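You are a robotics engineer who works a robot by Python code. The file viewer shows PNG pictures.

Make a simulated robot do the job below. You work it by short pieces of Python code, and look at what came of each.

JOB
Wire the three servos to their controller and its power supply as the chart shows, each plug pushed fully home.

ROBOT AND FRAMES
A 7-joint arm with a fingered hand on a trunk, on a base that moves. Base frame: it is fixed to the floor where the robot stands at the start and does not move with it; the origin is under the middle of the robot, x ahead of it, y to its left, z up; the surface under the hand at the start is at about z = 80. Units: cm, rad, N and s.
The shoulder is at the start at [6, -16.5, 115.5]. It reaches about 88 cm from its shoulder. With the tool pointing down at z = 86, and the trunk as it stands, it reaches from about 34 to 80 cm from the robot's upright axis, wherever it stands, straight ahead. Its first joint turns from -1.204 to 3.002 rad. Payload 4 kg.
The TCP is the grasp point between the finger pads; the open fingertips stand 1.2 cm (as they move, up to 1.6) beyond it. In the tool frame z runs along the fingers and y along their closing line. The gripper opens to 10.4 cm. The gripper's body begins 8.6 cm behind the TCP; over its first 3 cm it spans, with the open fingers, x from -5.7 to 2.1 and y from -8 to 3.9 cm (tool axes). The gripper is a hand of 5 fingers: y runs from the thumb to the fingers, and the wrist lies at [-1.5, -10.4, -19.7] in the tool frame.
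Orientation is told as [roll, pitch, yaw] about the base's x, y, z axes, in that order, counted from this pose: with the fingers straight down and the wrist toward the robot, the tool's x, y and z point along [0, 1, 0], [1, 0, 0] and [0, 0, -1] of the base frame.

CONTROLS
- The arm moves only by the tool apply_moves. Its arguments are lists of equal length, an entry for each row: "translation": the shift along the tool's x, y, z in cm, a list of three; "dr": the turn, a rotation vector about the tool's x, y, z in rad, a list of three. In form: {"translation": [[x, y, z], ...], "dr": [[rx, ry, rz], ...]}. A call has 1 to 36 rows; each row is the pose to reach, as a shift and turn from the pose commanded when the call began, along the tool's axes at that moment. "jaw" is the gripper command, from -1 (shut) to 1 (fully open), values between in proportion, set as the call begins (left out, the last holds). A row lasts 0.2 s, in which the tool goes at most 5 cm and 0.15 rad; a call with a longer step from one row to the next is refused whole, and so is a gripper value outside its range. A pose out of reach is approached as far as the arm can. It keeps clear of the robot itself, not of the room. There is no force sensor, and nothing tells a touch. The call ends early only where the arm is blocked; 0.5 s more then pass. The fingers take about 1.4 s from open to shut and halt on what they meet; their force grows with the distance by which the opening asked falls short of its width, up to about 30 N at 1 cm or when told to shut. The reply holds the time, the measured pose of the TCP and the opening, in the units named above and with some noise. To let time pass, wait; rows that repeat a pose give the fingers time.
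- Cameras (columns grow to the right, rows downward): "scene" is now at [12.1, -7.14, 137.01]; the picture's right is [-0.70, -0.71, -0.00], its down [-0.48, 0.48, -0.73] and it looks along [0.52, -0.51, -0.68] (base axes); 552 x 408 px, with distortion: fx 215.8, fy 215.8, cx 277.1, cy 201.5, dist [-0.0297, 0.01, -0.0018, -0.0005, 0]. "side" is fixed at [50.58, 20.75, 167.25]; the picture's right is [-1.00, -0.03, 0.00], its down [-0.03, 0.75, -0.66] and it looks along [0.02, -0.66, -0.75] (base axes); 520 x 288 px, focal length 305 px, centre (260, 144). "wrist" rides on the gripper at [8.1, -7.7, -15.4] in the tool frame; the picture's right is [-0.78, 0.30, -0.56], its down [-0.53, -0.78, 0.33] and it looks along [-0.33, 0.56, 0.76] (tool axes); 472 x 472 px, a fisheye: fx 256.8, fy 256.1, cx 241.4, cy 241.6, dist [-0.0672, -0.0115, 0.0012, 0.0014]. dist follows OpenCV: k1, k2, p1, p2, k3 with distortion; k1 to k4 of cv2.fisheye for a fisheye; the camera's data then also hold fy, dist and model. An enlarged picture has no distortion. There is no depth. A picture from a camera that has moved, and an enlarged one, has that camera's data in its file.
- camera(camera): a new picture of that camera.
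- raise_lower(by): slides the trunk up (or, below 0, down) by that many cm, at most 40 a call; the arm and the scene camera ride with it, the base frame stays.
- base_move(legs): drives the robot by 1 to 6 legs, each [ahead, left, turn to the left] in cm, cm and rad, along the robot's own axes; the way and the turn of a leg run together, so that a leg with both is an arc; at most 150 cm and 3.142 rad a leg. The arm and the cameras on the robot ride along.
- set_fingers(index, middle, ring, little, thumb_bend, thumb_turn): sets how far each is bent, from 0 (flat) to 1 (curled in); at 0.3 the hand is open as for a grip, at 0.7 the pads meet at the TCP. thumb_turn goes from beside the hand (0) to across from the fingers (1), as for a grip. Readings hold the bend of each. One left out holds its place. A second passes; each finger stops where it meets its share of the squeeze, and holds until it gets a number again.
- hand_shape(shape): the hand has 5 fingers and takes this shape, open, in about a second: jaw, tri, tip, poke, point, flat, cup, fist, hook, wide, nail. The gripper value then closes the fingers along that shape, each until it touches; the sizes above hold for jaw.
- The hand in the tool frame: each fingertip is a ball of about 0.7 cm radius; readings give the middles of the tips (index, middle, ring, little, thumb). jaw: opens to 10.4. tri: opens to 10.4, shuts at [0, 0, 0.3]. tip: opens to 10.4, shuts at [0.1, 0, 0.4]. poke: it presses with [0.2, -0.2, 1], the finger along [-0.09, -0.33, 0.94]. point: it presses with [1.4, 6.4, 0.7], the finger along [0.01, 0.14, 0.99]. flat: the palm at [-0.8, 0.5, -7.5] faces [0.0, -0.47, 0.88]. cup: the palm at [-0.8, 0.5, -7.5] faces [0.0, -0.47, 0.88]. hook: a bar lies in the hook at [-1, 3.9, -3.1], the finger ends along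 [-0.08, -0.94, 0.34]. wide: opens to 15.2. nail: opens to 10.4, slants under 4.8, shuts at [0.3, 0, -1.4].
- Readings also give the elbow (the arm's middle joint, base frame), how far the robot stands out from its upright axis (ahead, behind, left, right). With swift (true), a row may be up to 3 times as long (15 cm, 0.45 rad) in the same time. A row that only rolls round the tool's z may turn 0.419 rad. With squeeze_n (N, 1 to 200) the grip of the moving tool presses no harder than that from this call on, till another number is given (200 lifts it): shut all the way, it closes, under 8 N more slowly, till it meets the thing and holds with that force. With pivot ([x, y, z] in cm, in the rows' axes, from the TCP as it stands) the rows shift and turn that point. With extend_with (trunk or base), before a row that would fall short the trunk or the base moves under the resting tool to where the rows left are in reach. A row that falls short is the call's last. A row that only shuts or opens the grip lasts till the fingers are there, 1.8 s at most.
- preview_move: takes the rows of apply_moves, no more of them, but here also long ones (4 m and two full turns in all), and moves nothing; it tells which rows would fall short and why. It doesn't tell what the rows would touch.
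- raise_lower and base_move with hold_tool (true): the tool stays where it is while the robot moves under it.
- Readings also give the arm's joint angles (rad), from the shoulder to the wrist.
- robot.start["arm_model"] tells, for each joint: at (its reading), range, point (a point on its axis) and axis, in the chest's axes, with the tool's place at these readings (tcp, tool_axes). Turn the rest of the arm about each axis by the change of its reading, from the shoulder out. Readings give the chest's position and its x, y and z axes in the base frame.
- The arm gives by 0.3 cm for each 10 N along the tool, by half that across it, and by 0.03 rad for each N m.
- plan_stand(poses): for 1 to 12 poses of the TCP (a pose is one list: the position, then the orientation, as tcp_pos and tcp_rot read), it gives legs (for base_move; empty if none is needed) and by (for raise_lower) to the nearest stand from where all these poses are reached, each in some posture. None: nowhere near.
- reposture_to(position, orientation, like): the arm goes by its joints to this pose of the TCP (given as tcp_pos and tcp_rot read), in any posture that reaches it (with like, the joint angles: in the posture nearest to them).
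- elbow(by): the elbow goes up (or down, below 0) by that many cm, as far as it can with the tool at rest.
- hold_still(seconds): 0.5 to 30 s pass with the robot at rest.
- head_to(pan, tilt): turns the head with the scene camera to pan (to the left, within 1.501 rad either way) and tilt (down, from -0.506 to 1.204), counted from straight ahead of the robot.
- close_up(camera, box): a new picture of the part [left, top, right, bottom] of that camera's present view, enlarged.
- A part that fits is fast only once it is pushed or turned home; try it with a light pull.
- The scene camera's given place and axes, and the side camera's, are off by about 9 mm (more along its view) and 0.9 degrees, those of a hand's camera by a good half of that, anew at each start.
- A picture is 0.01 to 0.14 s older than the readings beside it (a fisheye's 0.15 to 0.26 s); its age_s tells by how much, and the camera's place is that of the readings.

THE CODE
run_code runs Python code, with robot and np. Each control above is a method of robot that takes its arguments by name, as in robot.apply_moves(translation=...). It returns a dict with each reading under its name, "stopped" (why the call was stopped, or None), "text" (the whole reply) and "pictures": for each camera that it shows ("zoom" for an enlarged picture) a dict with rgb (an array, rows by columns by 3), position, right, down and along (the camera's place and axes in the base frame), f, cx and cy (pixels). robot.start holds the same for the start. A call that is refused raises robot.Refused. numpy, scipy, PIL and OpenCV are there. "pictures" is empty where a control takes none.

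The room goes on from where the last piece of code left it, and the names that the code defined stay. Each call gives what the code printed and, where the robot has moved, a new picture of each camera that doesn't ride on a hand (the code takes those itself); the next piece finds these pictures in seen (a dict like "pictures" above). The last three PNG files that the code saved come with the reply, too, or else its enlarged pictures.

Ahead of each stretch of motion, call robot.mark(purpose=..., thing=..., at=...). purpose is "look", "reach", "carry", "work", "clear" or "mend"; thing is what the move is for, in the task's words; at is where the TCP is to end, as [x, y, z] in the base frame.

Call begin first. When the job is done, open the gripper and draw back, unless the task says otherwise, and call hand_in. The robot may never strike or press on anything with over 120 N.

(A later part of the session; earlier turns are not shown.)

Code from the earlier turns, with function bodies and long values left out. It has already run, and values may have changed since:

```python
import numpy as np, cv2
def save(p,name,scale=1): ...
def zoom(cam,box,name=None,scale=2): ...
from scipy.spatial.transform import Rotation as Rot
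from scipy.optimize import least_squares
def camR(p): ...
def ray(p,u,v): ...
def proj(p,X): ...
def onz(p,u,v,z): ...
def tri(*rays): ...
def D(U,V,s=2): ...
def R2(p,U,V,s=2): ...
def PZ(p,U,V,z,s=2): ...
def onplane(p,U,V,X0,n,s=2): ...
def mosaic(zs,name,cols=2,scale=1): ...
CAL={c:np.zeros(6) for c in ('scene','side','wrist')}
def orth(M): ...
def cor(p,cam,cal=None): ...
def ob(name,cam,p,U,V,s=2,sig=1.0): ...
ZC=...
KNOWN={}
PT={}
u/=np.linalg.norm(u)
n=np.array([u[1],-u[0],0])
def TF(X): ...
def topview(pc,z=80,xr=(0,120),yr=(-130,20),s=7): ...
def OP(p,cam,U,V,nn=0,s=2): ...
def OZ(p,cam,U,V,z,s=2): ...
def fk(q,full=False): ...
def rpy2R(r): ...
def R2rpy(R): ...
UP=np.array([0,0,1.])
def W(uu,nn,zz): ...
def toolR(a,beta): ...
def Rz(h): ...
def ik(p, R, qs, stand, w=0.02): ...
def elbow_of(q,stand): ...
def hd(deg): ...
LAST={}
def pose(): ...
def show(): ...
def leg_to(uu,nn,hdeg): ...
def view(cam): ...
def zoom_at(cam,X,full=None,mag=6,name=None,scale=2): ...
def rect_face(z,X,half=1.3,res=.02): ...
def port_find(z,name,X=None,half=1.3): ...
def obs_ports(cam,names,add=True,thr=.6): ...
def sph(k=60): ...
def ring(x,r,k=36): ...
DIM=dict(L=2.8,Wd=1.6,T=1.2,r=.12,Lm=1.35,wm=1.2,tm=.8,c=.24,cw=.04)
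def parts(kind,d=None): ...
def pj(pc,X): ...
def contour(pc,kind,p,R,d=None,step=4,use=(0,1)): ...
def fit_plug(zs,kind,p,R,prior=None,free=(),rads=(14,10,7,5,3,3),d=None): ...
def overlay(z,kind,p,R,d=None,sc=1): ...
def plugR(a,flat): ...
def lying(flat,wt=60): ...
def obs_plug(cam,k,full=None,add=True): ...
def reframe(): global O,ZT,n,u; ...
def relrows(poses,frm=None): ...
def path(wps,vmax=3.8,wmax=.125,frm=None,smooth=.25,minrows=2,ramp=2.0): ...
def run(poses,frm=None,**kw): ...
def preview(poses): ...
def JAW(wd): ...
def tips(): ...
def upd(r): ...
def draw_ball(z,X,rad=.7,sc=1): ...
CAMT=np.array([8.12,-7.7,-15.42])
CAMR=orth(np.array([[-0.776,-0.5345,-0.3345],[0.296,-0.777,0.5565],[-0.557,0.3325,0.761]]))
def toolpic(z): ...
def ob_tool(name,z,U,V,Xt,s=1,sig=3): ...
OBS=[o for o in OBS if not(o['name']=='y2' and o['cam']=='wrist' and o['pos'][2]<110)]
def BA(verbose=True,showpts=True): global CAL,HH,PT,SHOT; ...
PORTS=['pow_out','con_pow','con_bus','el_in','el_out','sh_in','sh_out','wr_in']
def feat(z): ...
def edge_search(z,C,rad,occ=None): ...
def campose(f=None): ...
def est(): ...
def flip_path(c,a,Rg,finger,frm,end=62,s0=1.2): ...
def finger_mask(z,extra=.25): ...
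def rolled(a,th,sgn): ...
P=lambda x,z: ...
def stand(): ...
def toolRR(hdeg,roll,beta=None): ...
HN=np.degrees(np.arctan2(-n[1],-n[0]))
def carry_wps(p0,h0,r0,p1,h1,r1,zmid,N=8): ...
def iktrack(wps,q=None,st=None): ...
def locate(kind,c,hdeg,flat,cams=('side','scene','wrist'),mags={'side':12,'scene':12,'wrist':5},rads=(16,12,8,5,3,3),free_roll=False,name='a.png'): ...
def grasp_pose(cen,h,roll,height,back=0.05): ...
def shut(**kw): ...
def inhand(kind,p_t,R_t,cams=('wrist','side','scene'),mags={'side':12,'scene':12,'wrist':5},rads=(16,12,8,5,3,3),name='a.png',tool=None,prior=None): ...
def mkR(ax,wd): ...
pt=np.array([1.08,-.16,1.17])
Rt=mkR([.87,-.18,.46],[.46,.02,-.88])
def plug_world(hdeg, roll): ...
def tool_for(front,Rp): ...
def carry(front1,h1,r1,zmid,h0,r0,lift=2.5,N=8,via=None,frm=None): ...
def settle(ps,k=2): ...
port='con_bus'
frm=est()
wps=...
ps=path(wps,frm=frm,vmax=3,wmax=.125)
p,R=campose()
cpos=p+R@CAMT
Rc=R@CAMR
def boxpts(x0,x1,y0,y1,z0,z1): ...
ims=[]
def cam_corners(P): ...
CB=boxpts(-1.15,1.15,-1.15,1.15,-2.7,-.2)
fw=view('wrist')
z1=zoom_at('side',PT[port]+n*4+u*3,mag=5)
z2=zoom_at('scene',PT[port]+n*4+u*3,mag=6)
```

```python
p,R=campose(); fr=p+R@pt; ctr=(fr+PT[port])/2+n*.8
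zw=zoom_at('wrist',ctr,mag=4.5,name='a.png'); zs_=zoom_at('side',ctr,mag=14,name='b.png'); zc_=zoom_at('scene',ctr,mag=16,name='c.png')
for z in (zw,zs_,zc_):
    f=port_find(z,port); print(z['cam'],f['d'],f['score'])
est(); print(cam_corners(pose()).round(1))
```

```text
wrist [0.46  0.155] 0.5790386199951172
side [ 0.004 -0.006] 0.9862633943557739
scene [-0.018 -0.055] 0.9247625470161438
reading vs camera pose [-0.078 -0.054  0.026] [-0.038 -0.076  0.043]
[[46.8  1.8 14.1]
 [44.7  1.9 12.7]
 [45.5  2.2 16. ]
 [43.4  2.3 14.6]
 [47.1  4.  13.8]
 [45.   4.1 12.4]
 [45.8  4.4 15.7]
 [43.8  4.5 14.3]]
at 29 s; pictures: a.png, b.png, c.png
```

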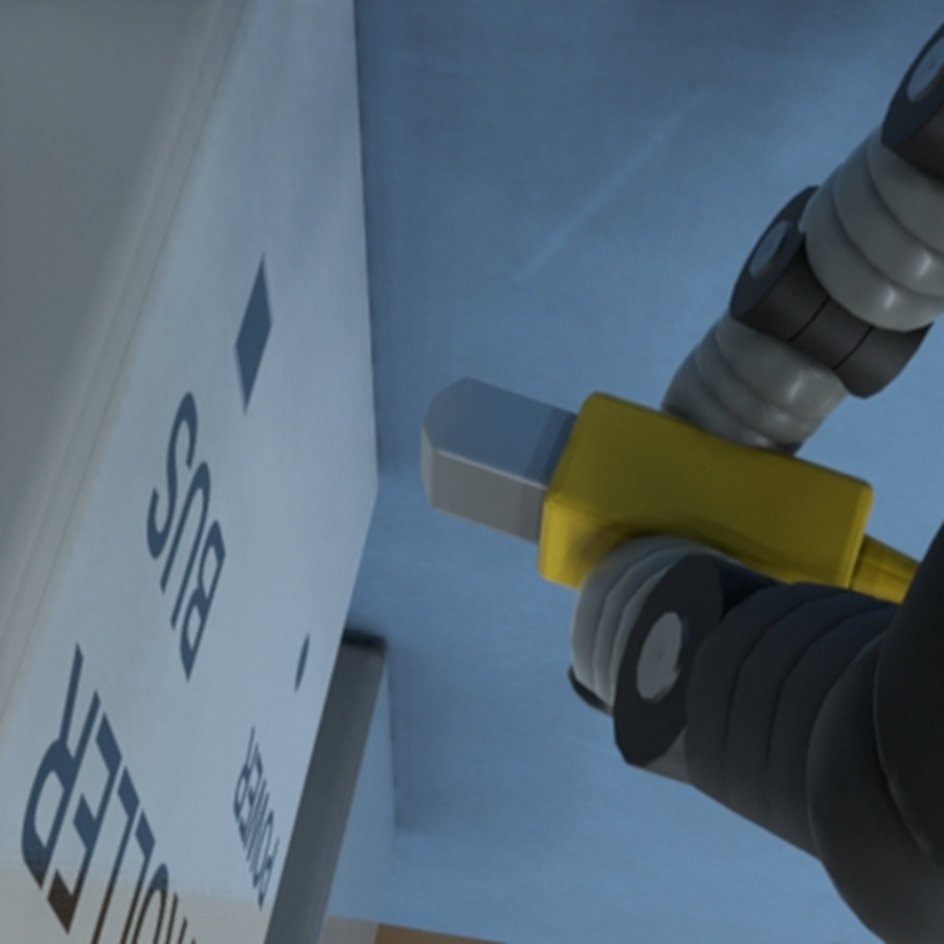

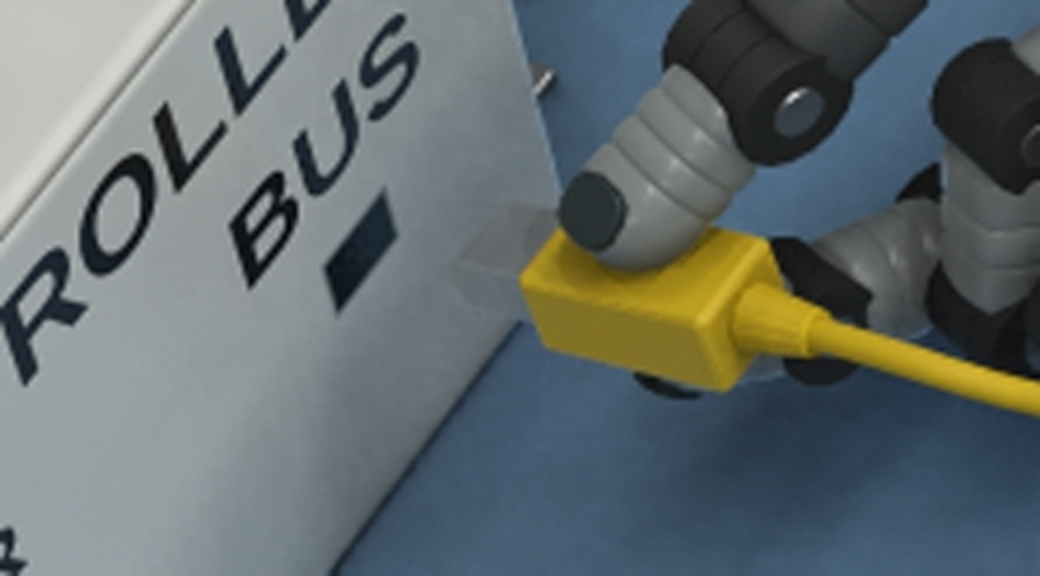

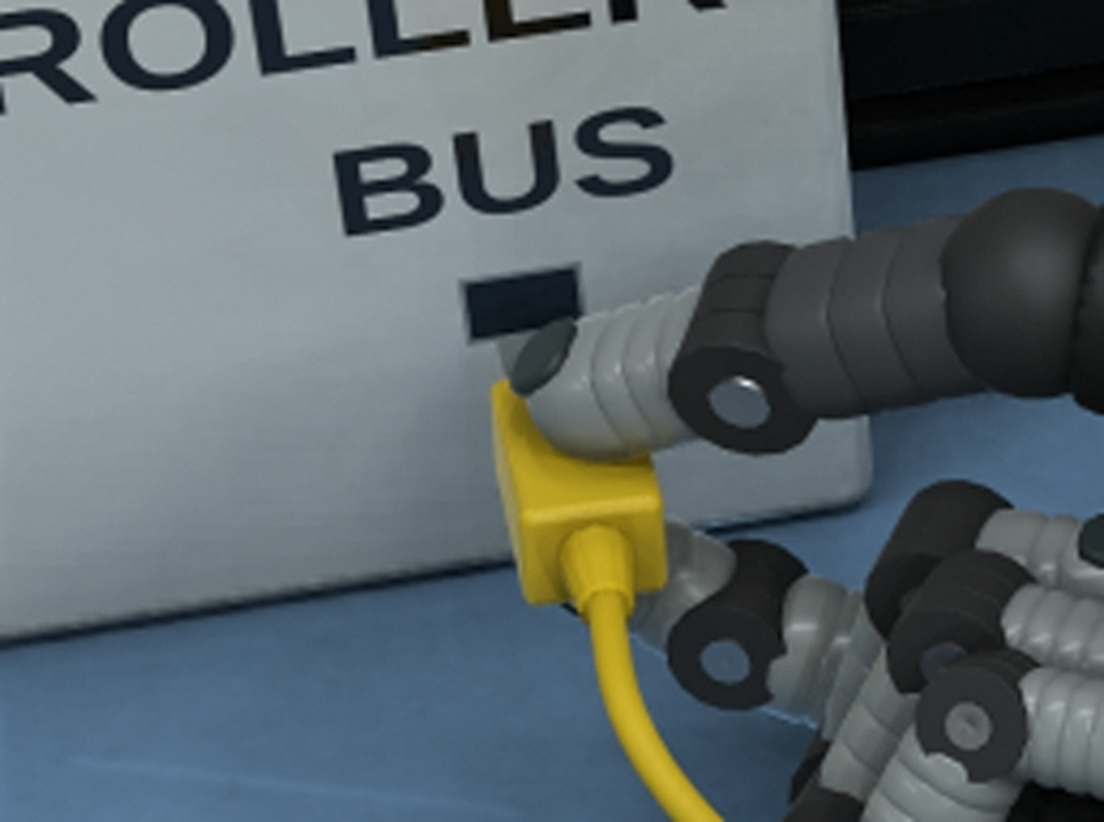

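```python
ob('con_bus','wrist',zw,254,332.5); ob('con_pow','wrist',zw,302.5,663)
z=zoom_at('wrist',PT['el_in'],mag=4); f=port_find(z,'el_in',half=2); print(f['d'],f['score']); save(f['im'],'b.png')
if f['score']>.6: ob('el_in','wrist',z,*f['uv'],s=1,sig=3)
import inspect
STALE={('wrist',45.66,-57.96,103.34)}
_ls=least_squares
def BA(verbose=True,showpts=True):
    global CAL,PT,HH,SHOT
    names=sorted({o['name'] for o in OBS}); idx={n_:i for i,n_ in enumerate(names)}
    X0=[PT[n_] if n_ in PT else tri(*[(o['pos'],o['R']@o['dc']) for o in OBS if o['name']==n_])[0] for n_ in names]
    cams=['scene','side','wrist']; hs=['zt','hb','hp','h1','h2']
    key=lambda o:(o['cam'],)+tuple(float(v) for v in o['pos'].round(2))
    shots=sorted({key(o) for o in OBS}); si=np.array([shots.index(key(o)) for o in OBS]); ns=len(shots)
    ssig=np.array([([.25]*3+[.005]*3 if s_ in STALE else [.08]*3+[.0015]*3) for s_ in shots])
    for o,i in zip(OBS,si):
        if o.get('fixed') or o['cam']=='side': ssig[i]=[.03]*3+[.0005]*3 if o.get('fixed') else 1e-4
    first=np.array([o['cam']!='side' and not o.get('fixed') and o['pos'][1]>-9 and o['pos'][0]<42 and o['pos'][2]>120 for o in OBS])
    x0=np.concatenate([np.concatenate([CAL[c] for c in cams]),[80,1.6,4.5,.5,.2],np.zeros(3),np.zeros(6*ns),np.ravel(X0)]); k0=26+6*ns
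    ci=np.array([cams.index(o['cam']) for o in OBS]); pi=np.array([idx[o['name']] for o in OBS])
    pos=np.array([o['pos'] for o in OBS]); Rs=np.array([o['R'] for o in OBS]); dc=np.array([o['dc'] for o in OBS]); sg=np.array([o['sig'] for o in OBS])
    def res(x,parts=False):
        cal=x[:18].reshape(3,6); h=dict(zip(hs,x[18:23])); od=x[23:26]; sh=x[26:k0].reshape(-1,6); X=x[k0:].reshape(-1,3)
        c=cal[ci]+sh[si]*ssig[si]; Rc=Rot.from_rotvec(c[:,3:]).as_matrix(); Xo=X[pi].copy(); Xo[first]=Xo[first]@Rz(od[2]).T+[od[0],od[1],0]
        v=np.einsum('nji,nj->ni',Rs,Xo-pos)-c[:,:3]; v=np.einsum('nji,nj->ni',Rc,v); v/=np.linalg.norm(v,axis=1)[:,None]
        e=(v-dc)/sg[:,None]
        if parts: return e
        e=e.ravel(); r=[np.sign(e)*np.sqrt(4*np.log1p(e*e/4)),sh.ravel(),od/[.15,.15,.002]]
        r.append((cal/np.array([[.5,.5,1.1,.01,.01,.01],[.5,.5,1.1,.01,.01,.01],[.3,.3,.6,.006,.006,.006]])).ravel())
        r.append([(h['zt']-80)/.5,(h['hb']-1.6)/.05])
        r.append([(X[idx[n_],2]-h['zt']-(h[k] if k else 0))/.03 for n_,k in ZC.items() if n_ in idx])
        pl=np.array([X[idx[k]] for k in PORTS]); d_=pl[-1]-pl[0]; d_/=np.linalg.norm(d_); r.append(((pl[1:-1]-pl[0])@np.cross(d_,UP))/.02)
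        for n_,(P,s) in KNOWN.items():
            if n_ in idx: r.append((X[idx[n_]]-P)/s)
        return np.concatenate(r)
    s=least_squares(res,x0,x_scale='jac',max_nfev=40)
    x=s.x; CAL={c:x[6*i:6*i+6].copy() for i,c in enumerate(cams)}; HH=dict(zip(hs,x[18:23])); PT.update({n_:x[k0+3*i:k0+3+3*i].copy() for n_,i in idx.items()})
    sd=np.sqrt(np.diag(np.linalg.inv(s.jac.T@s.jac))); SHOT={k:x[26+6*i:32+6*i]*ssig[i] for i,k in enumerate(shots)}; reframe()
    if verbose:
        for i,c in enumerate(cams): print(c,CAL[c][:3],np.degrees(CAL[c][3:]),'sd',sd[6*i:6*i+3],np.degrees(sd[6*i+3:6*i+6]))
        print({k:round(float(v),2) for k,v in HH.items()},sd[18:23],'odo',x[23:26],'cost',s.cost)
        for k,v in SHOT.items(): print('  ',k[0],np.array(k[1:]),v[:3],np.degrees(v[3:]))
        e=np.linalg.norm(res(x,True),axis=1); print('rms',np.sqrt((e**2).mean()),[(o['name'],o['cam'],round(float(a_),1)) for o,a_ in zip(OBS,e) if a_>2])
        if showpts:
            for n_,i in idx.items():
                if n_ in PORTS or n_ in KNOWN: print(n_,PT[n_],TF(PT[n_]),sd[k0+3*i:k0+3+3*i],PT[n_]-KNOWN[n_][0] if n_ in KNOWN else '')
BA()
def anchor(z,X,uv):
    """shift the picture's centre so that X projects on uv"""
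    z=dict(z); d_=np.array(uv)-pj(cor(z,z['cam']),X[None])[0]; z['cx']+=d_[0]; z['cy']+=d_[1]; z['shift']=d_; return z
za=[anchor(zw,PT[port],D(254,332.5))]+[anchor(z,PT[port],port_find(z,port)['uv']) for z in (zs_,zc_)]
print([z['shift'] for z in za])
def fit_pts(obs,p,R,prior=None):
    def un(x): return p+x[:3],Rot.from_rotvec(x[3:]).as_matrix()@R
    def res(x):
        pp,RR=un(x); return np.concatenate([(pj(cor(z,z['cam']),(pp+RR@np.array(X))[None])[0]-D(*uv)) for z,X,uv in obs]+([prior(pp,RR)] if prior else []))
    s=least_squares(res,np.zeros(6),loss='soft_l1'); print('res',s.fun.round(1)); return un(s.x)
def report(p,R,port):
    a_=R[:,0]; tip=p+a_*DIM['Lm']; d_=tip-PT[port]
    print('tip vs port: right %.2f out %.2f up %.2f | yaw(left+) %.1f pitch(up+) %.1f roll(right side up+) %.1f'%(d_@u,d_@n,d_[2],np.degrees(np.arctan2(-a_@u,-a_@n)),np.degrees(np.arcsin(a_[2])),np.degrees(np.arctan(R[2,1]/(R[:,1]@u)))))
# plug frame here: y to the right, z down
hw,ht,L=.77,.595,2.75
obs=[(za[0],(-.03,hw,ht),(594,390)),(za[0],(-L,hw,ht),(873,484)),(za[0],(-.03,hw,-ht),(543,498)),(za[0],(-.03,-hw,-ht),(538,574)),
     (za[0],(1.1,.6,.39),(466,376)),(za[0],(1.1,.6,-.39),(433,449)),(za[0],(1.1,-.6,-.39),(432,507)),(za[0],(0,.6,.39),(578,414)),(za[0],(0,.6,-.39),(547,486)),
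     (za[1],(-.03,-hw,-ht),(520,277)),(za[1],(-.03,-hw,ht),(545,349)),(za[1],(-L,-hw,ht),(726,394)),(za[1],(-L,-hw,-ht),(700,322)),(za[1],(-L,hw,-ht),(767,238)),
     (za[2],(-L,-hw,ht),(529,605)),(za[2],(-L,hw,ht),(668,585)),(za[2],(-L,-hw,-ht),(522,519)),(za[2],(-L,hw,-ht),(662,500)),(za[2],(-.03,-hw,-ht),(491,386))]
p1,R1=fit_pts(obs,fr,plug_world(HN,np.pi/2)); report(p1,R1,port)
for z in za: finger_mask(z,.1)
f=fit_plug(za,'bus',p1,R1,rads=(5,4,3,3)); report(f['p'],f['R'],port); print(f['rms'],f['n'])
mosaic([overlay(z,'bus',p1,R1) for z in za]+[overlay(z,'bus',f['p'],f['R']) for z in za],'a.png',3)
```

```text
[0.051 0.126] 0.8328616619110107
scene [ 0.554 -0.494 -2.326] [0.225 0.349 0.096] sd [0.144 0.135 0.192] [0.11  0.122 0.112]
side [-0.131 -0.287 -0.038] [-0.573 -0.108 -0.058] sd [0.229 0.18  0.282] [0.097 0.124 0.114]
wrist [ 0.299  0.042 -0.099] [-0.059  0.2   -0.024] sd [0.056 0.064 0.107] [0.109 0.09  0.125]
{'zt': 79.99, 'hb': 1.59, 'hp': 4.55, 'h1': 0.72, 'h2': 0.17} [0.098 0.046 0.073 0.095 0.1  ] odo [-0.118  0.099 -0.   ] cost 25.025403108744918
   scene [ 12.1   -7.14 137.01] [ 0.009 -0.046 -0.004] [-0.023 -0.005  0.004]
   scene [ 27.53 -20.1  136.5 ] [ 0.015  0.01  -0.007] [ 0.003  0.007 -0.022]
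   scene [ 27.61 -19.99 136.5 ] [-0.009  0.023 -0.002] [0.025 0.006 0.02 ]
   side [ 50.58  20.75 167.25] [-0. -0. -0.] [-0. -0. -0.]
   wrist [  8.12  -7.7  -15.42] [-0.003 -0.009  0.002] [ 0.003 -0.001  0.   ]
   wrist [ 40.53  -8.31 122.53] [-0.003 -0.008  0.025] [0.009 0.001 0.005]
   wrist [ 45.66 -57.96 103.34] [0.165 0.166 0.118] [ 0.039 -0.096  0.049]
   wrist [ 51.18 -32.92 122.58] [ 0.006  0.    -0.021] [-0.034  0.017 -0.007]
   wrist [ 67.81 -58.96  93.58] [ 0.022  0.057 -0.031] [-0.008  0.01  -0.007]
rms 0.6246868655496437 []
con_bus [ 77.77  -43.62   84.546] [26.385 -0.003  4.551] [0.083 0.065 0.082] 
con_pow [ 81.173 -35.304  84.561] [17.4   -0.004  4.567] [0.093 0.069 0.084] 
el_in [ 71.531 -58.841  84.548] [42.835  0.006  4.553] [0.079 0.078 0.084] 
el_out [ 69.275 -64.373  84.544] [48.81  -0.001  4.549] [0.085 0.089 0.086] 
pow_out [ 87.76  -19.199  84.546] [0.    0.    4.552] [0.121 0.097 0.086] 
sh_in [ 64.371 -76.353  84.546] [61.755 -0.     4.551] [0.098 0.126 0.087] 
sh_out [ 62.103 -81.897  84.548] [67.745 -0.001  4.553] [0.107 0.146 0.087] 
tI0 [0.003 2.682 0.402] [ 12.987  89.507 -79.593] [0.043 0.043 0.046] [-0.007 -0.008  0.002]
tT0 [ 0.029 -2.742  0.278] [ 17.997  87.429 -79.716] [0.044 0.044 0.048] [-0.011 -0.012 -0.002]
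wI0 [ 55.669 -55.178  85.415] [45.453 16.074  5.421] [0.075 0.076 0.089] [ 0.074  0.054 -0.108]
wT0 [ 50.3   -56.322  85.521] [48.545 20.609  5.526] [0.078 0.08  0.09 ] [ 0.011  0.02  -0.132]
wr_in [ 57.19  -93.9    84.545] [80.713  0.     4.55 ] [0.128 0.188 0.088] 
[array([-0.968, -3.599]), array([ 0.247, -0.124]), array([0.711, 1.024])]
res [-1.4 -0.1  0.2  5.2 -0.8  0.4 -3.3  0.9  0.1 -0.8 -1.  -2.4 -1.8 -0.3  0.2  1.  -0.6  0.6  0.1  2.   2.2  1.   3.   0.1  1.9  0.9  3.  -0.6 -0.7  1.2 -0.2
  3.4 -0.  -1.   0.5  0.8  1.  -0.3]
tip vs port: right 0.13 out 1.83 up 0.78 | yaw(left+) 0.4 pitch(up+) -11.7 roll(right side up+) -3.7
tip vs port: right 0.13 out 1.84 up 0.80 | yaw(left+) 0.4 pitch(up+) -10.4 roll(right side up+) -3.1
0.6147203875394718 132
a.png tile 552 472
at 29 s; pictures: b.png, a.png
```

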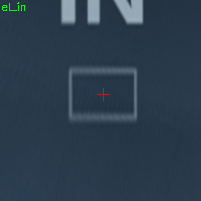

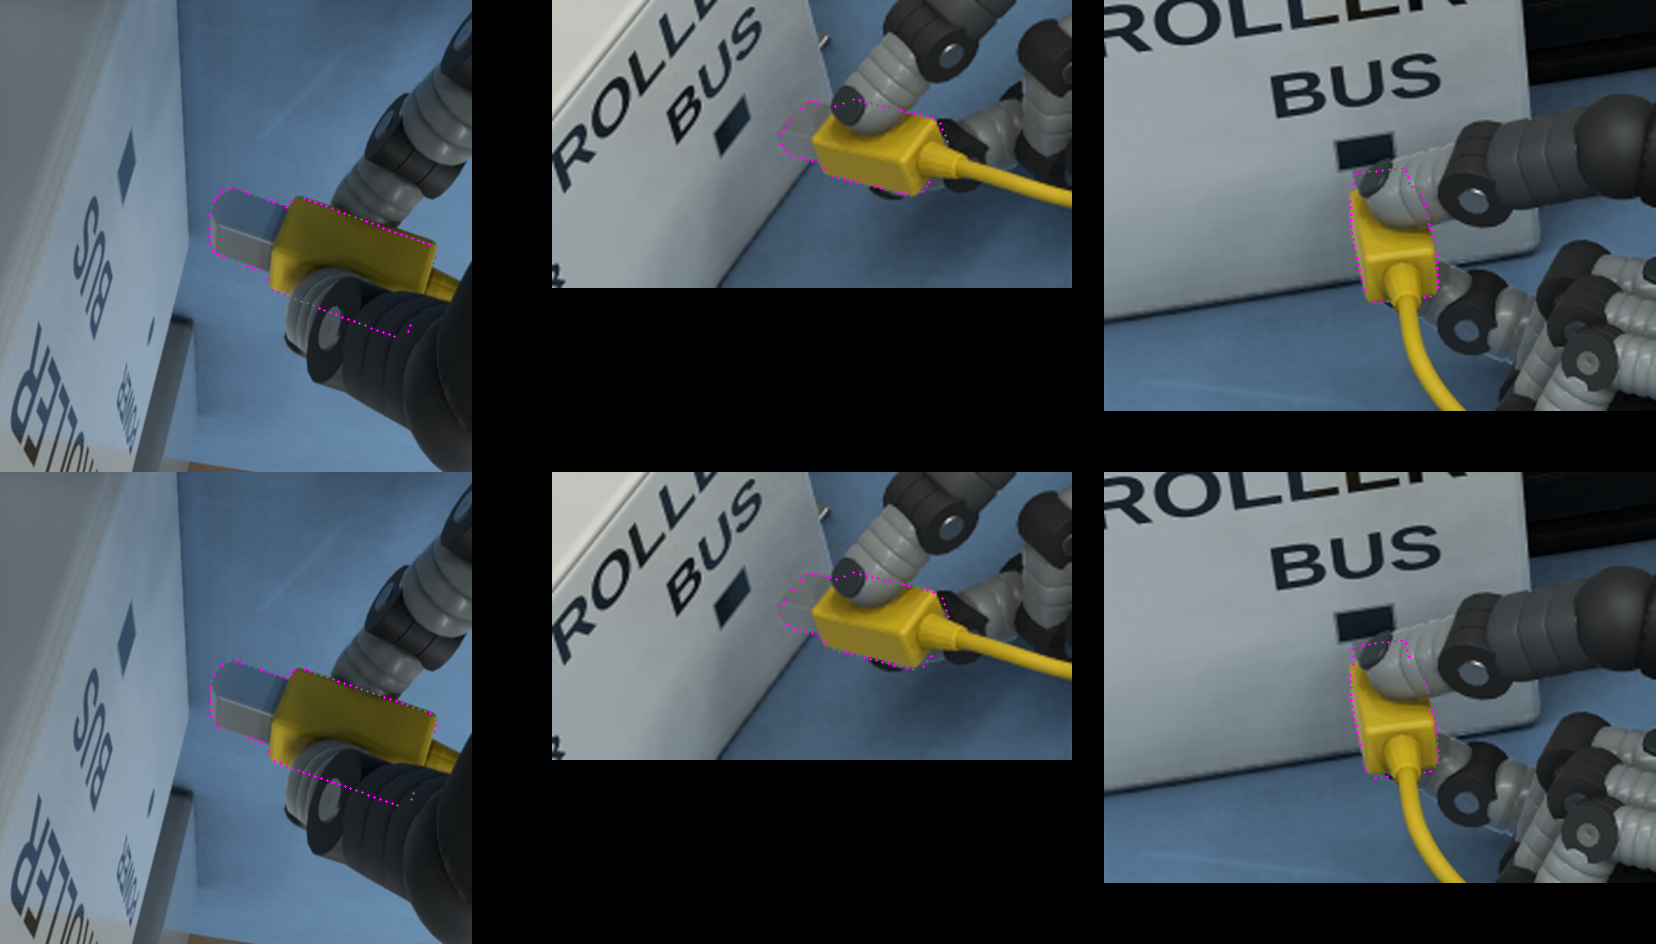

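```python
HN=np.degrees(np.arctan2(-n[1],-n[0]))
pm=(p1+f['p'])/2; Rm=Rot.from_matrix([R1,f['R']]).mean().as_matrix()
frm=est(); pt=frm[1].T@(pm-frm[0]); Rt=frm[1].T@Rm; print(pt,Rt.T)
KN=np.array([[1,4.0,-7],[-1,4.1,-7],[-3,3.9,-7.2],[-5,3.5,-7.5],[.5,3.1,-2.3]])
def plug_tgt(pitch=0,roll=0,yaw=0,base=np.pi/2):
    return Rot.from_rotvec(UP*np.radians(yaw)).as_matrix()@Rot.from_rotvec(u*np.radians(pitch)).as_matrix()@Rot.from_rotvec(n*np.radians(roll)).as_matrix()@plug_world(HN,base)
def tip_tool(port,out,Rp,du=0,dz=0,Lm=None): 
    tip=PT[port]+n*out+u*du+UP*dz; return tool_for(tip-Rp[:,0]*(Lm or DIM['Lm']),Rp)
print('now',(frm[0]+KN@frm[1].T)[:,2]-ZT)
for pi_,ro in ((0,0),(-3,1),(-4,2)):
    Rp=plug_tgt(pi_,ro); T_=tip_tool(port,-1.3,Rp); report(T_[0]+T_[1]@pt,Rp,port); print((T_[0]+KN@T_[1].T)[:,2]-ZT); cc_=cam_corners(T_); print(cc_[np.argsort(cc_[:,2])[:2]].round(1),cc_[:,1].min())
```

```text
reading vs camera pose [-0.078 -0.054  0.026] [-0.038 -0.076  0.043]
[ 1.196 -0.164  1.18 ] [[ 0.88   0.016  0.475]
 [ 0.473  0.074 -0.878]
 [-0.05   0.997  0.057]]
now [2.302 2.5   3.011 3.73  2.813]
tip vs port: right 0.00 out -1.30 up 0.00 | yaw(left+) -0.0 pitch(up+) 0.0 roll(right side up+) 0.0
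[0.859 0.66  0.772 1.089 1.462]
[[44.7  2.6 12.3]
 [44.4  0.5 13. ]] 0.47967783626027194
tip vs port: right 0.00 out -1.30 up 0.00 | yaw(left+) 0.0 pitch(up+) -3.0 roll(right side up+) 1.0
[1.27  1.148 1.343 1.747 1.702]
[[44.6  2.2 12.8]
 [44.2  0.  13.4]] 0.01909019406027181
tip vs port: right 0.00 out -1.30 up 0.00 | yaw(left+) 0.0 pitch(up+) -4.0 roll(right side up+) 2.0
[1.497 1.389 1.602 2.027 1.819]
[[44.4  2.1 13.2]
 [44.1 -0.2 13.7]] -0.15691457906529624
at 29 s; pictures: none, as the robot has not moved
```

```python
def port_uv(z,port,X=None):
    f=port_find(z,port,X); return f
ANCH={}
def measure(port,kind='bus',cams=('wrist','side','scene'),mags={'side':14,'scene':16,'wrist':4.5},rads=(12,8,5,3,3),name='a.png',shifts=None,guess=None,wsig=None):
    """fit the held plug relative to the port; views are anchored on the port where it is seen, else by the last shift"""
    global pt,Rt
    p,R=campose(); p1,R1=pose(); pe=(p+p1)/2; fr,Rp=guess or (pe+R@pt,R@Rt); za=[]
    for cm in cams:
        z=zoom_at(cm,(fr+PT[port])/2+n*.6,mag=mags[cm]); f=port_find(z,port); sc=z['f']
        if f['score']>.85 and np.abs(f['d']).max()<.4:
            z=anchor(z,PT[port],f['uv']); ANCH[cm,port]=z['shift']/sc
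        elif (cm,port) in ANCH and cm!='wrist':
            z=dict(z); z['cx']+=ANCH[cm,port][0]*sc; z['cy']+=ANCH[cm,port][1]*sc
        print('  ',cm,'port',f['d'],round(f['score'],2)); za.append(finger_mask(z,.1))
    # per-view shift is left free for views that are not anchored
    f=fit_plug(za,kind,fr,Rp,rads=rads); report(f['p'],f['R'],port) if kind=='bus' else report_r(f['p'],f['R'],port); print('  rms',round(f['rms'],2),f['n'],'moved in hand',R.T@(f['p']-pe)-pt)
    ims=[]
    for z in za:
        im=overlay(z,kind,f['p'],f['R']); pc=cor(z,z['cam'])
        for q in pj(pc,PT[port]+np.array([sx*.68*u+sz*.48*UP for sx in(-1,1) for sz in(-1,1)])): cv2.circle(im,tuple(q.round().astype(int)),1,(0,255,0),-1)
        ims.append(im)
    if name: mosaic(ims,name,3,1 if len(ims)>2 else 1.6)
    return f,za,(pe,R)
def accept(f,T):
    global pt,Rt
    pt=T[1].T@(f['p']-T[0]); Rt=T[1].T@f['R']
for z in za: ANCH[z['cam'],port]=z['shift']/z['f']
Rp=plug_tgt(-1.5,.5); T1=tip_tool(port,1.1,Rp,dz=.1); T2=tip_tool(port,.4,Rp)
robot.mark(purpose='carry',thing='yellow plug to CONTROLLER: BUS',at=[float(v) for v in T2[0]])
run(settle(path([T1,T2],frm=frm,vmax=.6,wmax=.06,smooth=.15)),frm=frm); print(LAST['fingertips'])
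f,za,T=measure(port)
```

```text
err [-0.06  -0.018 -0.051] [-0.056  0.059 -0.286]
t 31.4 tcp [ 74.46 -42.83  84.42] TF [26.908  3.359  4.425] rpy [0.371, 1.486, -2.087] w 0.79 q [0.927, 0.829, -1.159, 1.45, 1.641, -0.691, 2.442]
[[0.24, 0.97, 0.4], [-0.94, -0.27, -5.81], [-2.54, -0.43, -6.57], [-3.72, -0.5, -7.0], [0.34, -1.35, 0.31]]
   wrist port [-0.    -0.085] 0.95
   side port [ 0.013 -0.022] 0.97
   scene port [-0.005  0.021] 0.77
tip vs port: right 0.06 out 0.34 up -0.04 | yaw(left+) -0.6 pitch(up+) -1.1 roll(right side up+) 1.8
  rms 0.47 144 moved in hand [ 0.09  -0.022  0.014]
a.png tile 552 472
at 31 s; pictures: scene, side, a.png
```

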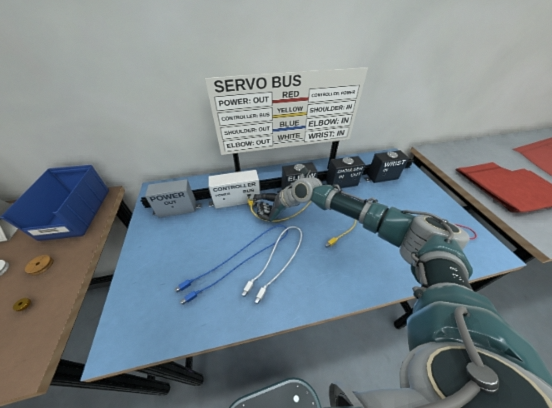

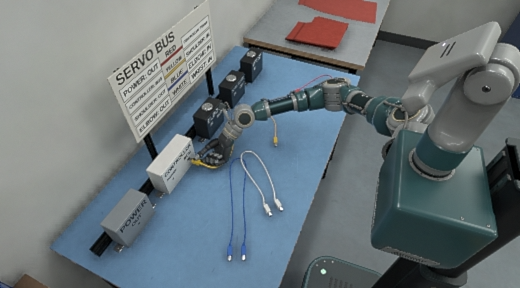

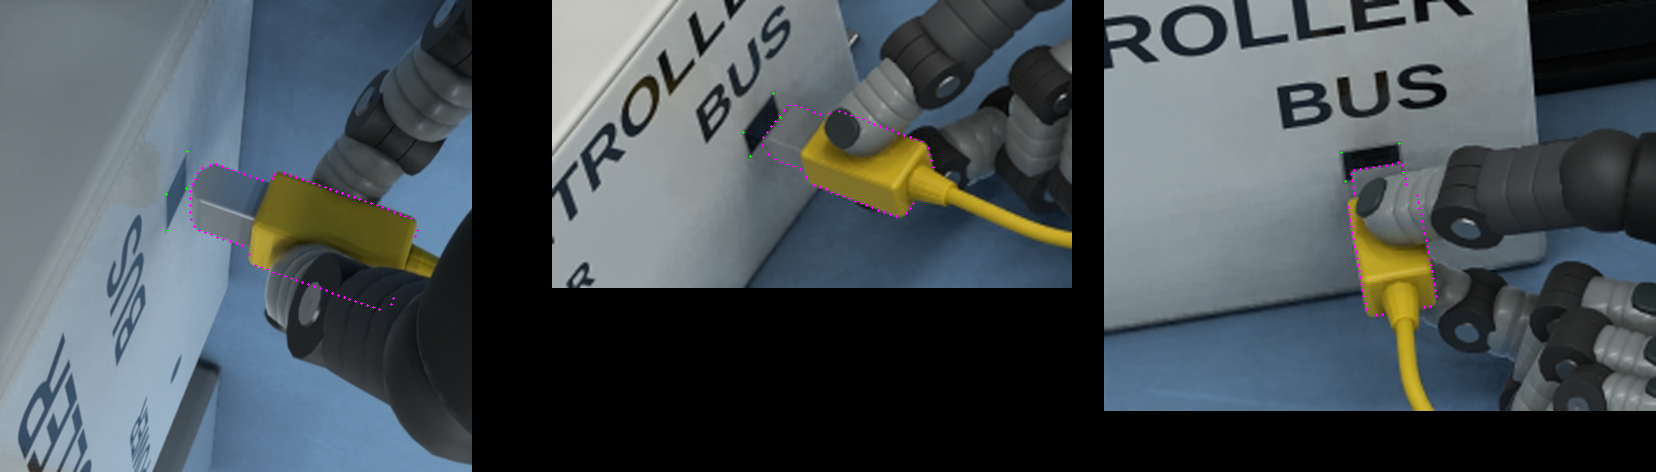

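```python
def nudge(steps,rot=None,pivot=None,**kw):
    """steps: cumulative world shifts from the commanded pose"""
    p,R=pose(); rot=np.zeros(3) if rot is None else np.array(rot); ps=[]
    for i,s in enumerate(steps):
        Rr=Rot.from_rotvec(rot*min(1,(i+1)/min(2,len(steps)))).as_matrix(); pv=p if pivot is None else pivot
        ps.append((pv+Rr@(p-pv)+np.array(s),Rr@R))
    return run(ps,frm=(p,R),**kw)
robot.mark(purpose='work',thing='push the yellow plug into CONTROLLER: BUS',at=[float(v) for v in pose()[0]-n*1.7])
c=-u*.06+UP*.04
nudge([c-n*.1,c-n*.25,c-n*.45,c-n*.65,c-n*.85,c-n*.95,c-n*.95]); print(LAST['fingertips'])
accept(f,T); f,za,T=measure(port,cams=('wrist','side','scene'),rads=(10,6,4,3))
```

```text
err [0.028 0.084 0.1  ] [-0.059  0.011  0.001]
t 33.3 tcp [ 75.39 -43.05  84.56] TF [26.759  2.415  4.565] rpy [0.375, 1.485, -2.083] w 0.69 q [0.935, 0.806, -1.15, 1.408, 1.655, -0.707, 2.414]
[[0.1, 1.0, 0.38], [-0.94, -0.27, -5.81], [-2.54, -0.43, -6.57], [-3.72, -0.5, -7.0], [0.07, -1.13, 0.15]]
   wrist port [0.46  0.042] 0.48
   side port [-0.035  0.09 ] 0.58
   scene port [-0.047  0.112] 0.52
tip vs port: right 0.02 out -0.43 up -0.12 | yaw(left+) -0.4 pitch(up+) -0.4 roll(right side up+) 1.5
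  rms 0.65 127 moved in hand [-0.141  0.202 -0.037]
a.png tile 552 472
at 33 s; pictures: scene, side, a.png
```

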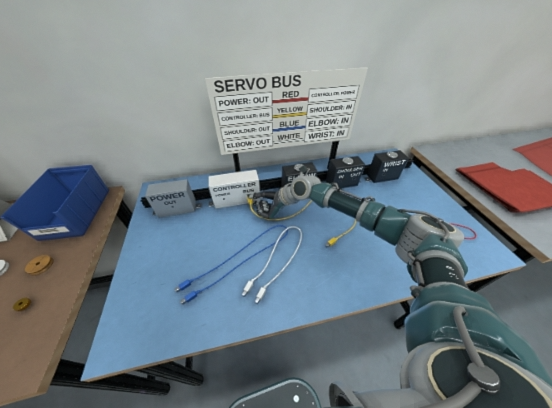

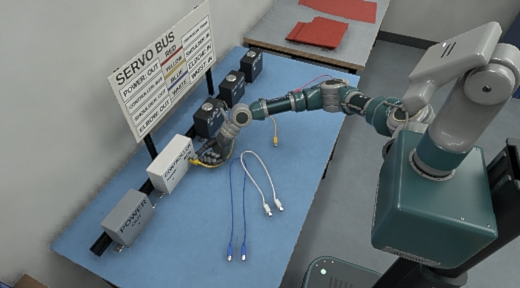

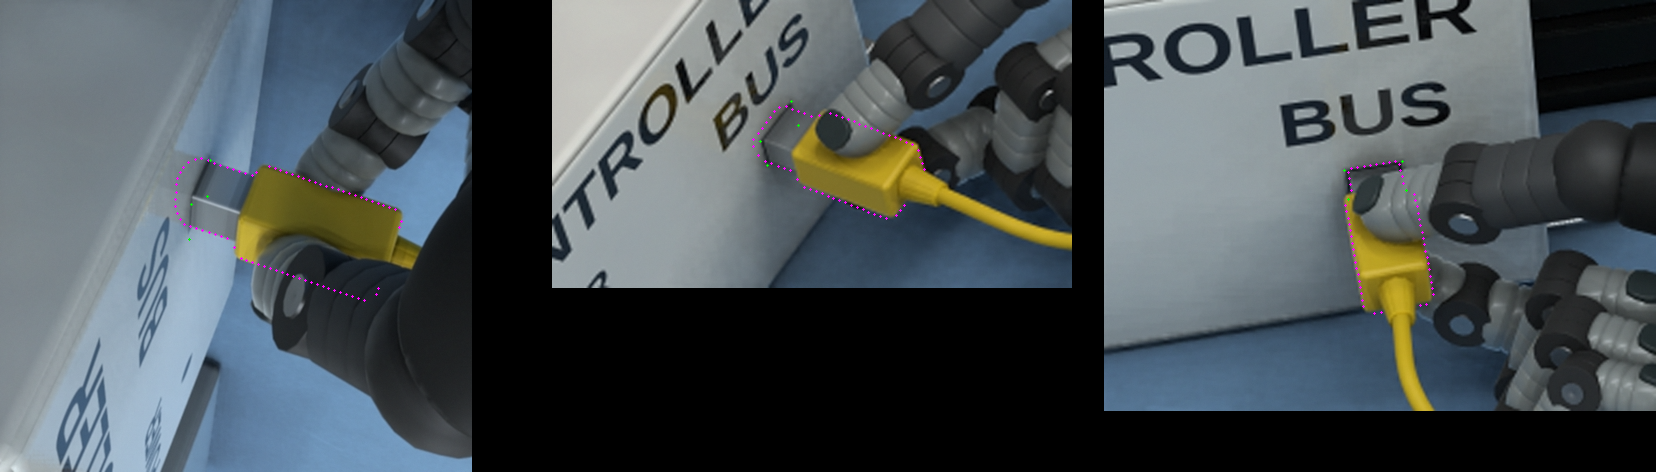

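```python
nudge([-n*.2,-n*.4,-n*.6,-n*.8,-n*.95,-n*.95]); print(LAST['fingertips'])
accept(f,T); f,za,T=measure(port,cams=('wrist','side','scene'),rads=(14,10,6,4,3))
zw=zoom_at('wrist',PT[port]+n*1,mag=6,name='b.png')
```

```text
err [-0.379 -0.05  -0.11 ] [-0.045  0.152  0.11 ]
t 34.6 tcp [ 75.89 -43.46  84.45] TF [26.949  1.797  4.455] rpy [0.353, 1.483, -2.103] w 0.64 q [0.941, 0.785, -1.143, 1.37, 1.67, -0.723, 2.386]
[[0.1, 1.0, 0.38], [-0.94, -0.27, -5.81], [-2.54, -0.43, -6.57], [-3.72, -0.5, -7.0], [-0.04, -1.05, 0.21]]
   wrist port [ 0.089 -0.31 ] 0.31
   side port [-0.047  0.089] 0.64
   scene port [-0.446  0.04 ] 0.47
tip vs port: right -0.02 out -0.86 up -0.01 | yaw(left+) 0.6 pitch(up+) 1.8 roll(right side up+) 2.5
  rms 0.59 125 moved in hand [-0.176 -0.102 -0.008]
a.png tile 552 472
at 35 s; pictures: scene, side, a.png, b.png
```

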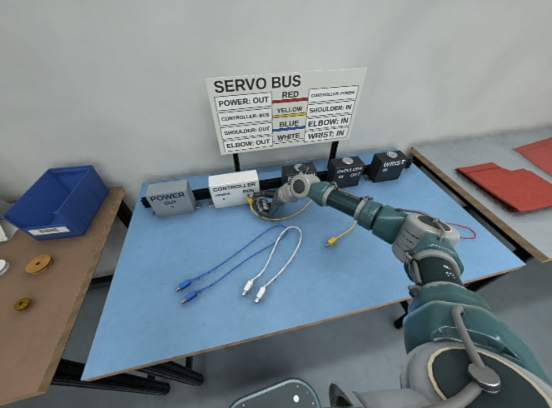

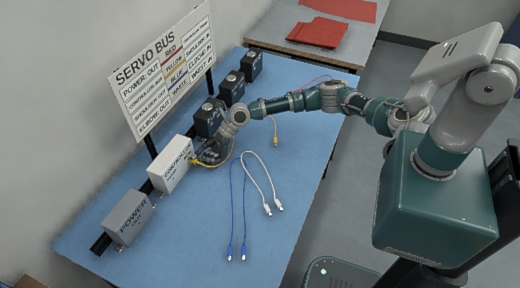

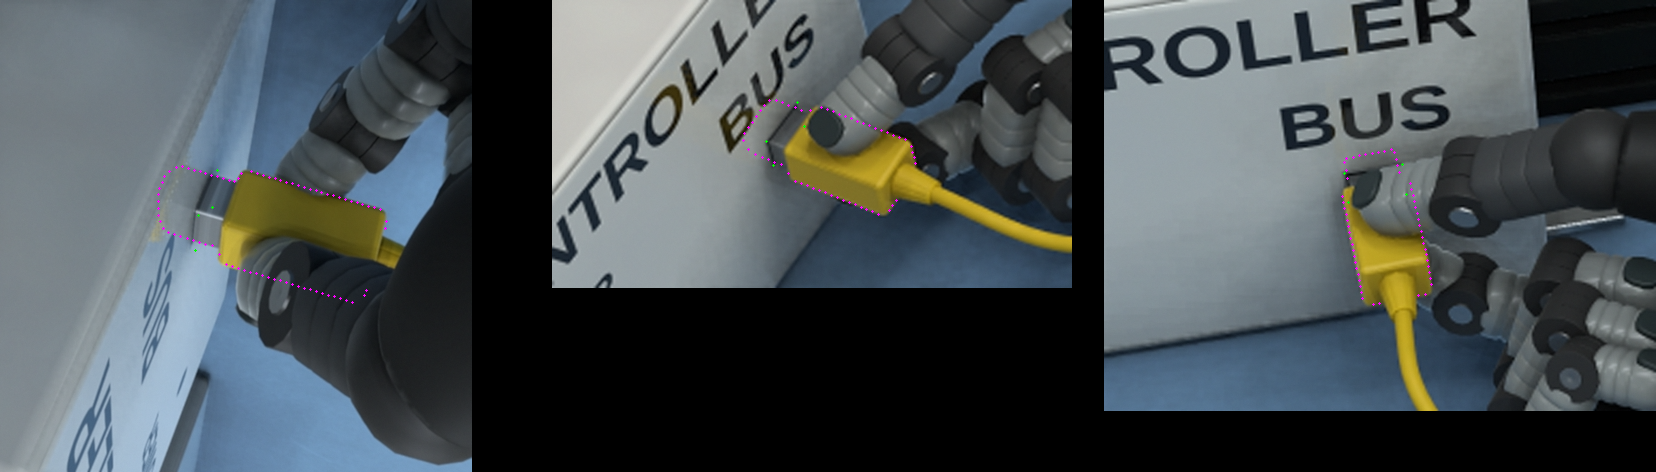

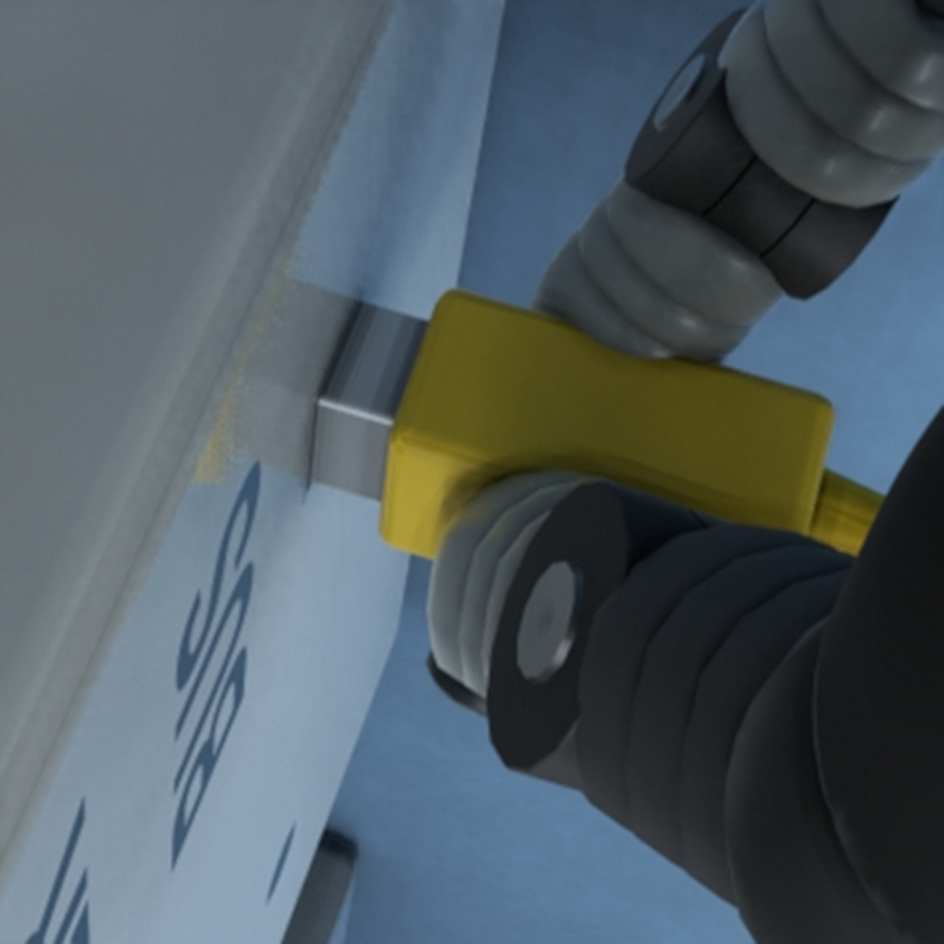

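```python
c=-u*.12+UP*.0
nudge([c-n*.15,c-n*.3,c-n*.45,c-n*.6,c-n*.6,c-n*.6]); print(LAST['fingertips'])
accept(f,T); f,za,T=measure(port,cams=('wrist','side','scene'),rads=(14,10,6,4,3))
zw=zoom_at('wrist',PT[port]+n*1,mag=6,name='b.png')
```

```text
err [-0.571  0.076  0.02 ] [0.133 0.213 0.046]
t 35.9 tcp [ 75.92 -43.5   84.47] TF [26.975  1.755  4.475] rpy [0.303, 1.483, -2.152] w 0.65 q [0.944, 0.773, -1.138, 1.346, 1.681, -0.735, 2.37]
[[0.1, 1.0, 0.38], [-0.94, -0.27, -5.81], [-2.54, -0.43, -6.57], [-3.72, -0.5, -7.0], [-0.22, -1.08, 0.27]]
   wrist port [ 0.303 -0.337] 0.33
   side port [-0.033  0.107] 0.62
   scene port [-0.46   0.039] 0.43
tip vs port: right -0.00 out -0.94 up -0.08 | yaw(left+) 0.6 pitch(up+) 2.9 roll(right side up+) 0.4
  rms 0.68 127 moved in hand [-0.059  0.029 -0.058]
a.png tile 552 472
at 36 s; pictures: scene, side, a.png, b.png
```

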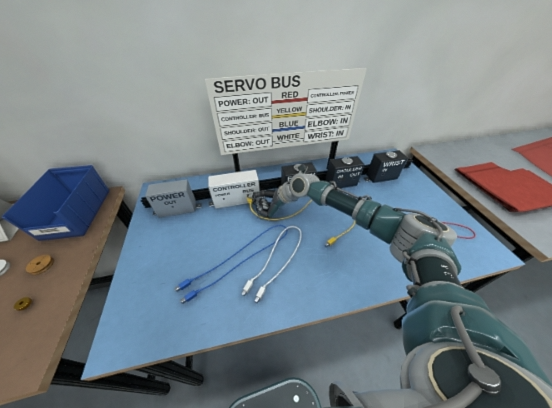

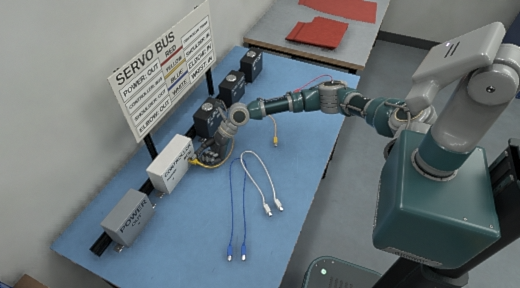

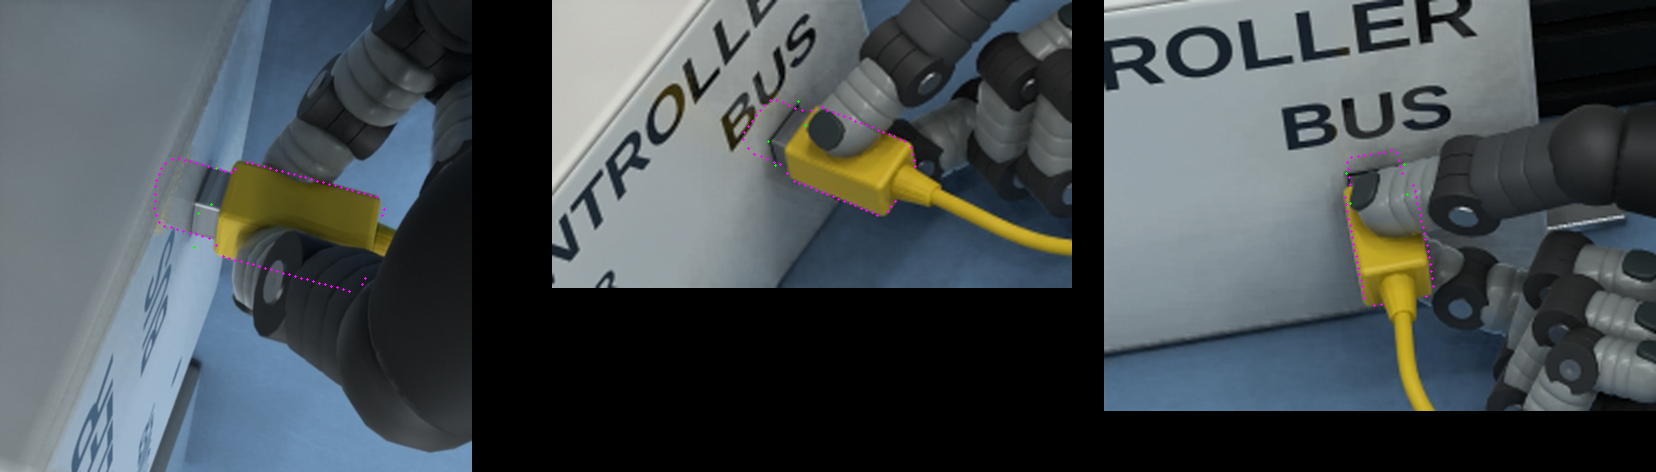

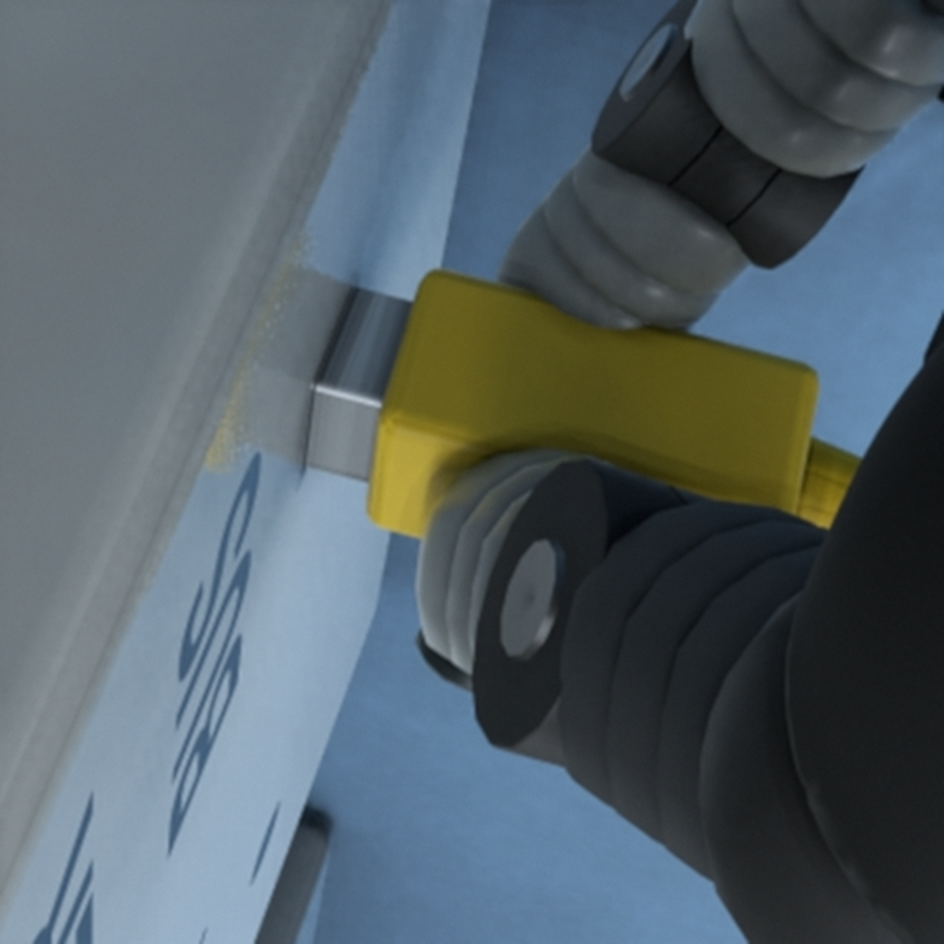

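```python
print(LAST['chest position'],LAST['chest axes'],LAST['robot x, y, heading'])
def fkw(q):
    p,R=fk(np.array(q)); Rc=orth(np.array(LAST['chest axes']).T); return Rc@p+LAST['chest position'],Rc@R
for q,tc in (([0.927,0.829,-1.159,1.45,1.641,-0.691,2.442],[74.46,-42.83,84.42]),([0.935,0.806,-1.15,1.408,1.655,-0.707,2.414],[75.39,-43.05,84.56]),([0.941,0.785,-1.143,1.37,1.67,-0.723,2.386],[75.89,-43.46,84.45]),(LAST['joint angles'],LAST['tcp_pos'])):
    print(TF(fkw(q)[0]),TF(tc),TF(tc)-TF(fkw(q)[0]))
print(view('scene')['position'],view('scene')['along'])
z1=zoom_at('side',PT[port]+n*1,mag=20,name='a.png'); z2=zoom_at('scene',PT[port]+n*3+u*8,mag=6,name='b.png'); save(view('wrist'),'c.png',2)
```

```text
[14.78, -13.06, 115.71] [[0.9527, -0.304, 0.0008], [0.304, 0.9527, 0.0034], [-0.0018, -0.003, 1.0]] [14.88, -12.92, -0.308]
[26.796  3.836  4.93 ] [26.908  3.359  4.425] [ 0.111 -0.476 -0.505]
[26.793  2.924  4.943] [26.759  2.415  4.565] [-0.034 -0.509 -0.377]
[26.73   2.246  4.829] [26.949  1.797  4.455] [ 0.219 -0.449 -0.373]
[26.761  1.866  4.716] [26.975  1.755  4.475] [ 0.213 -0.112 -0.24 ]
[ 27.2  -19.94 136.64] [ 0.573 -0.396 -0.718]
at 36 s; pictures: a.png, b.png, c.png
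```

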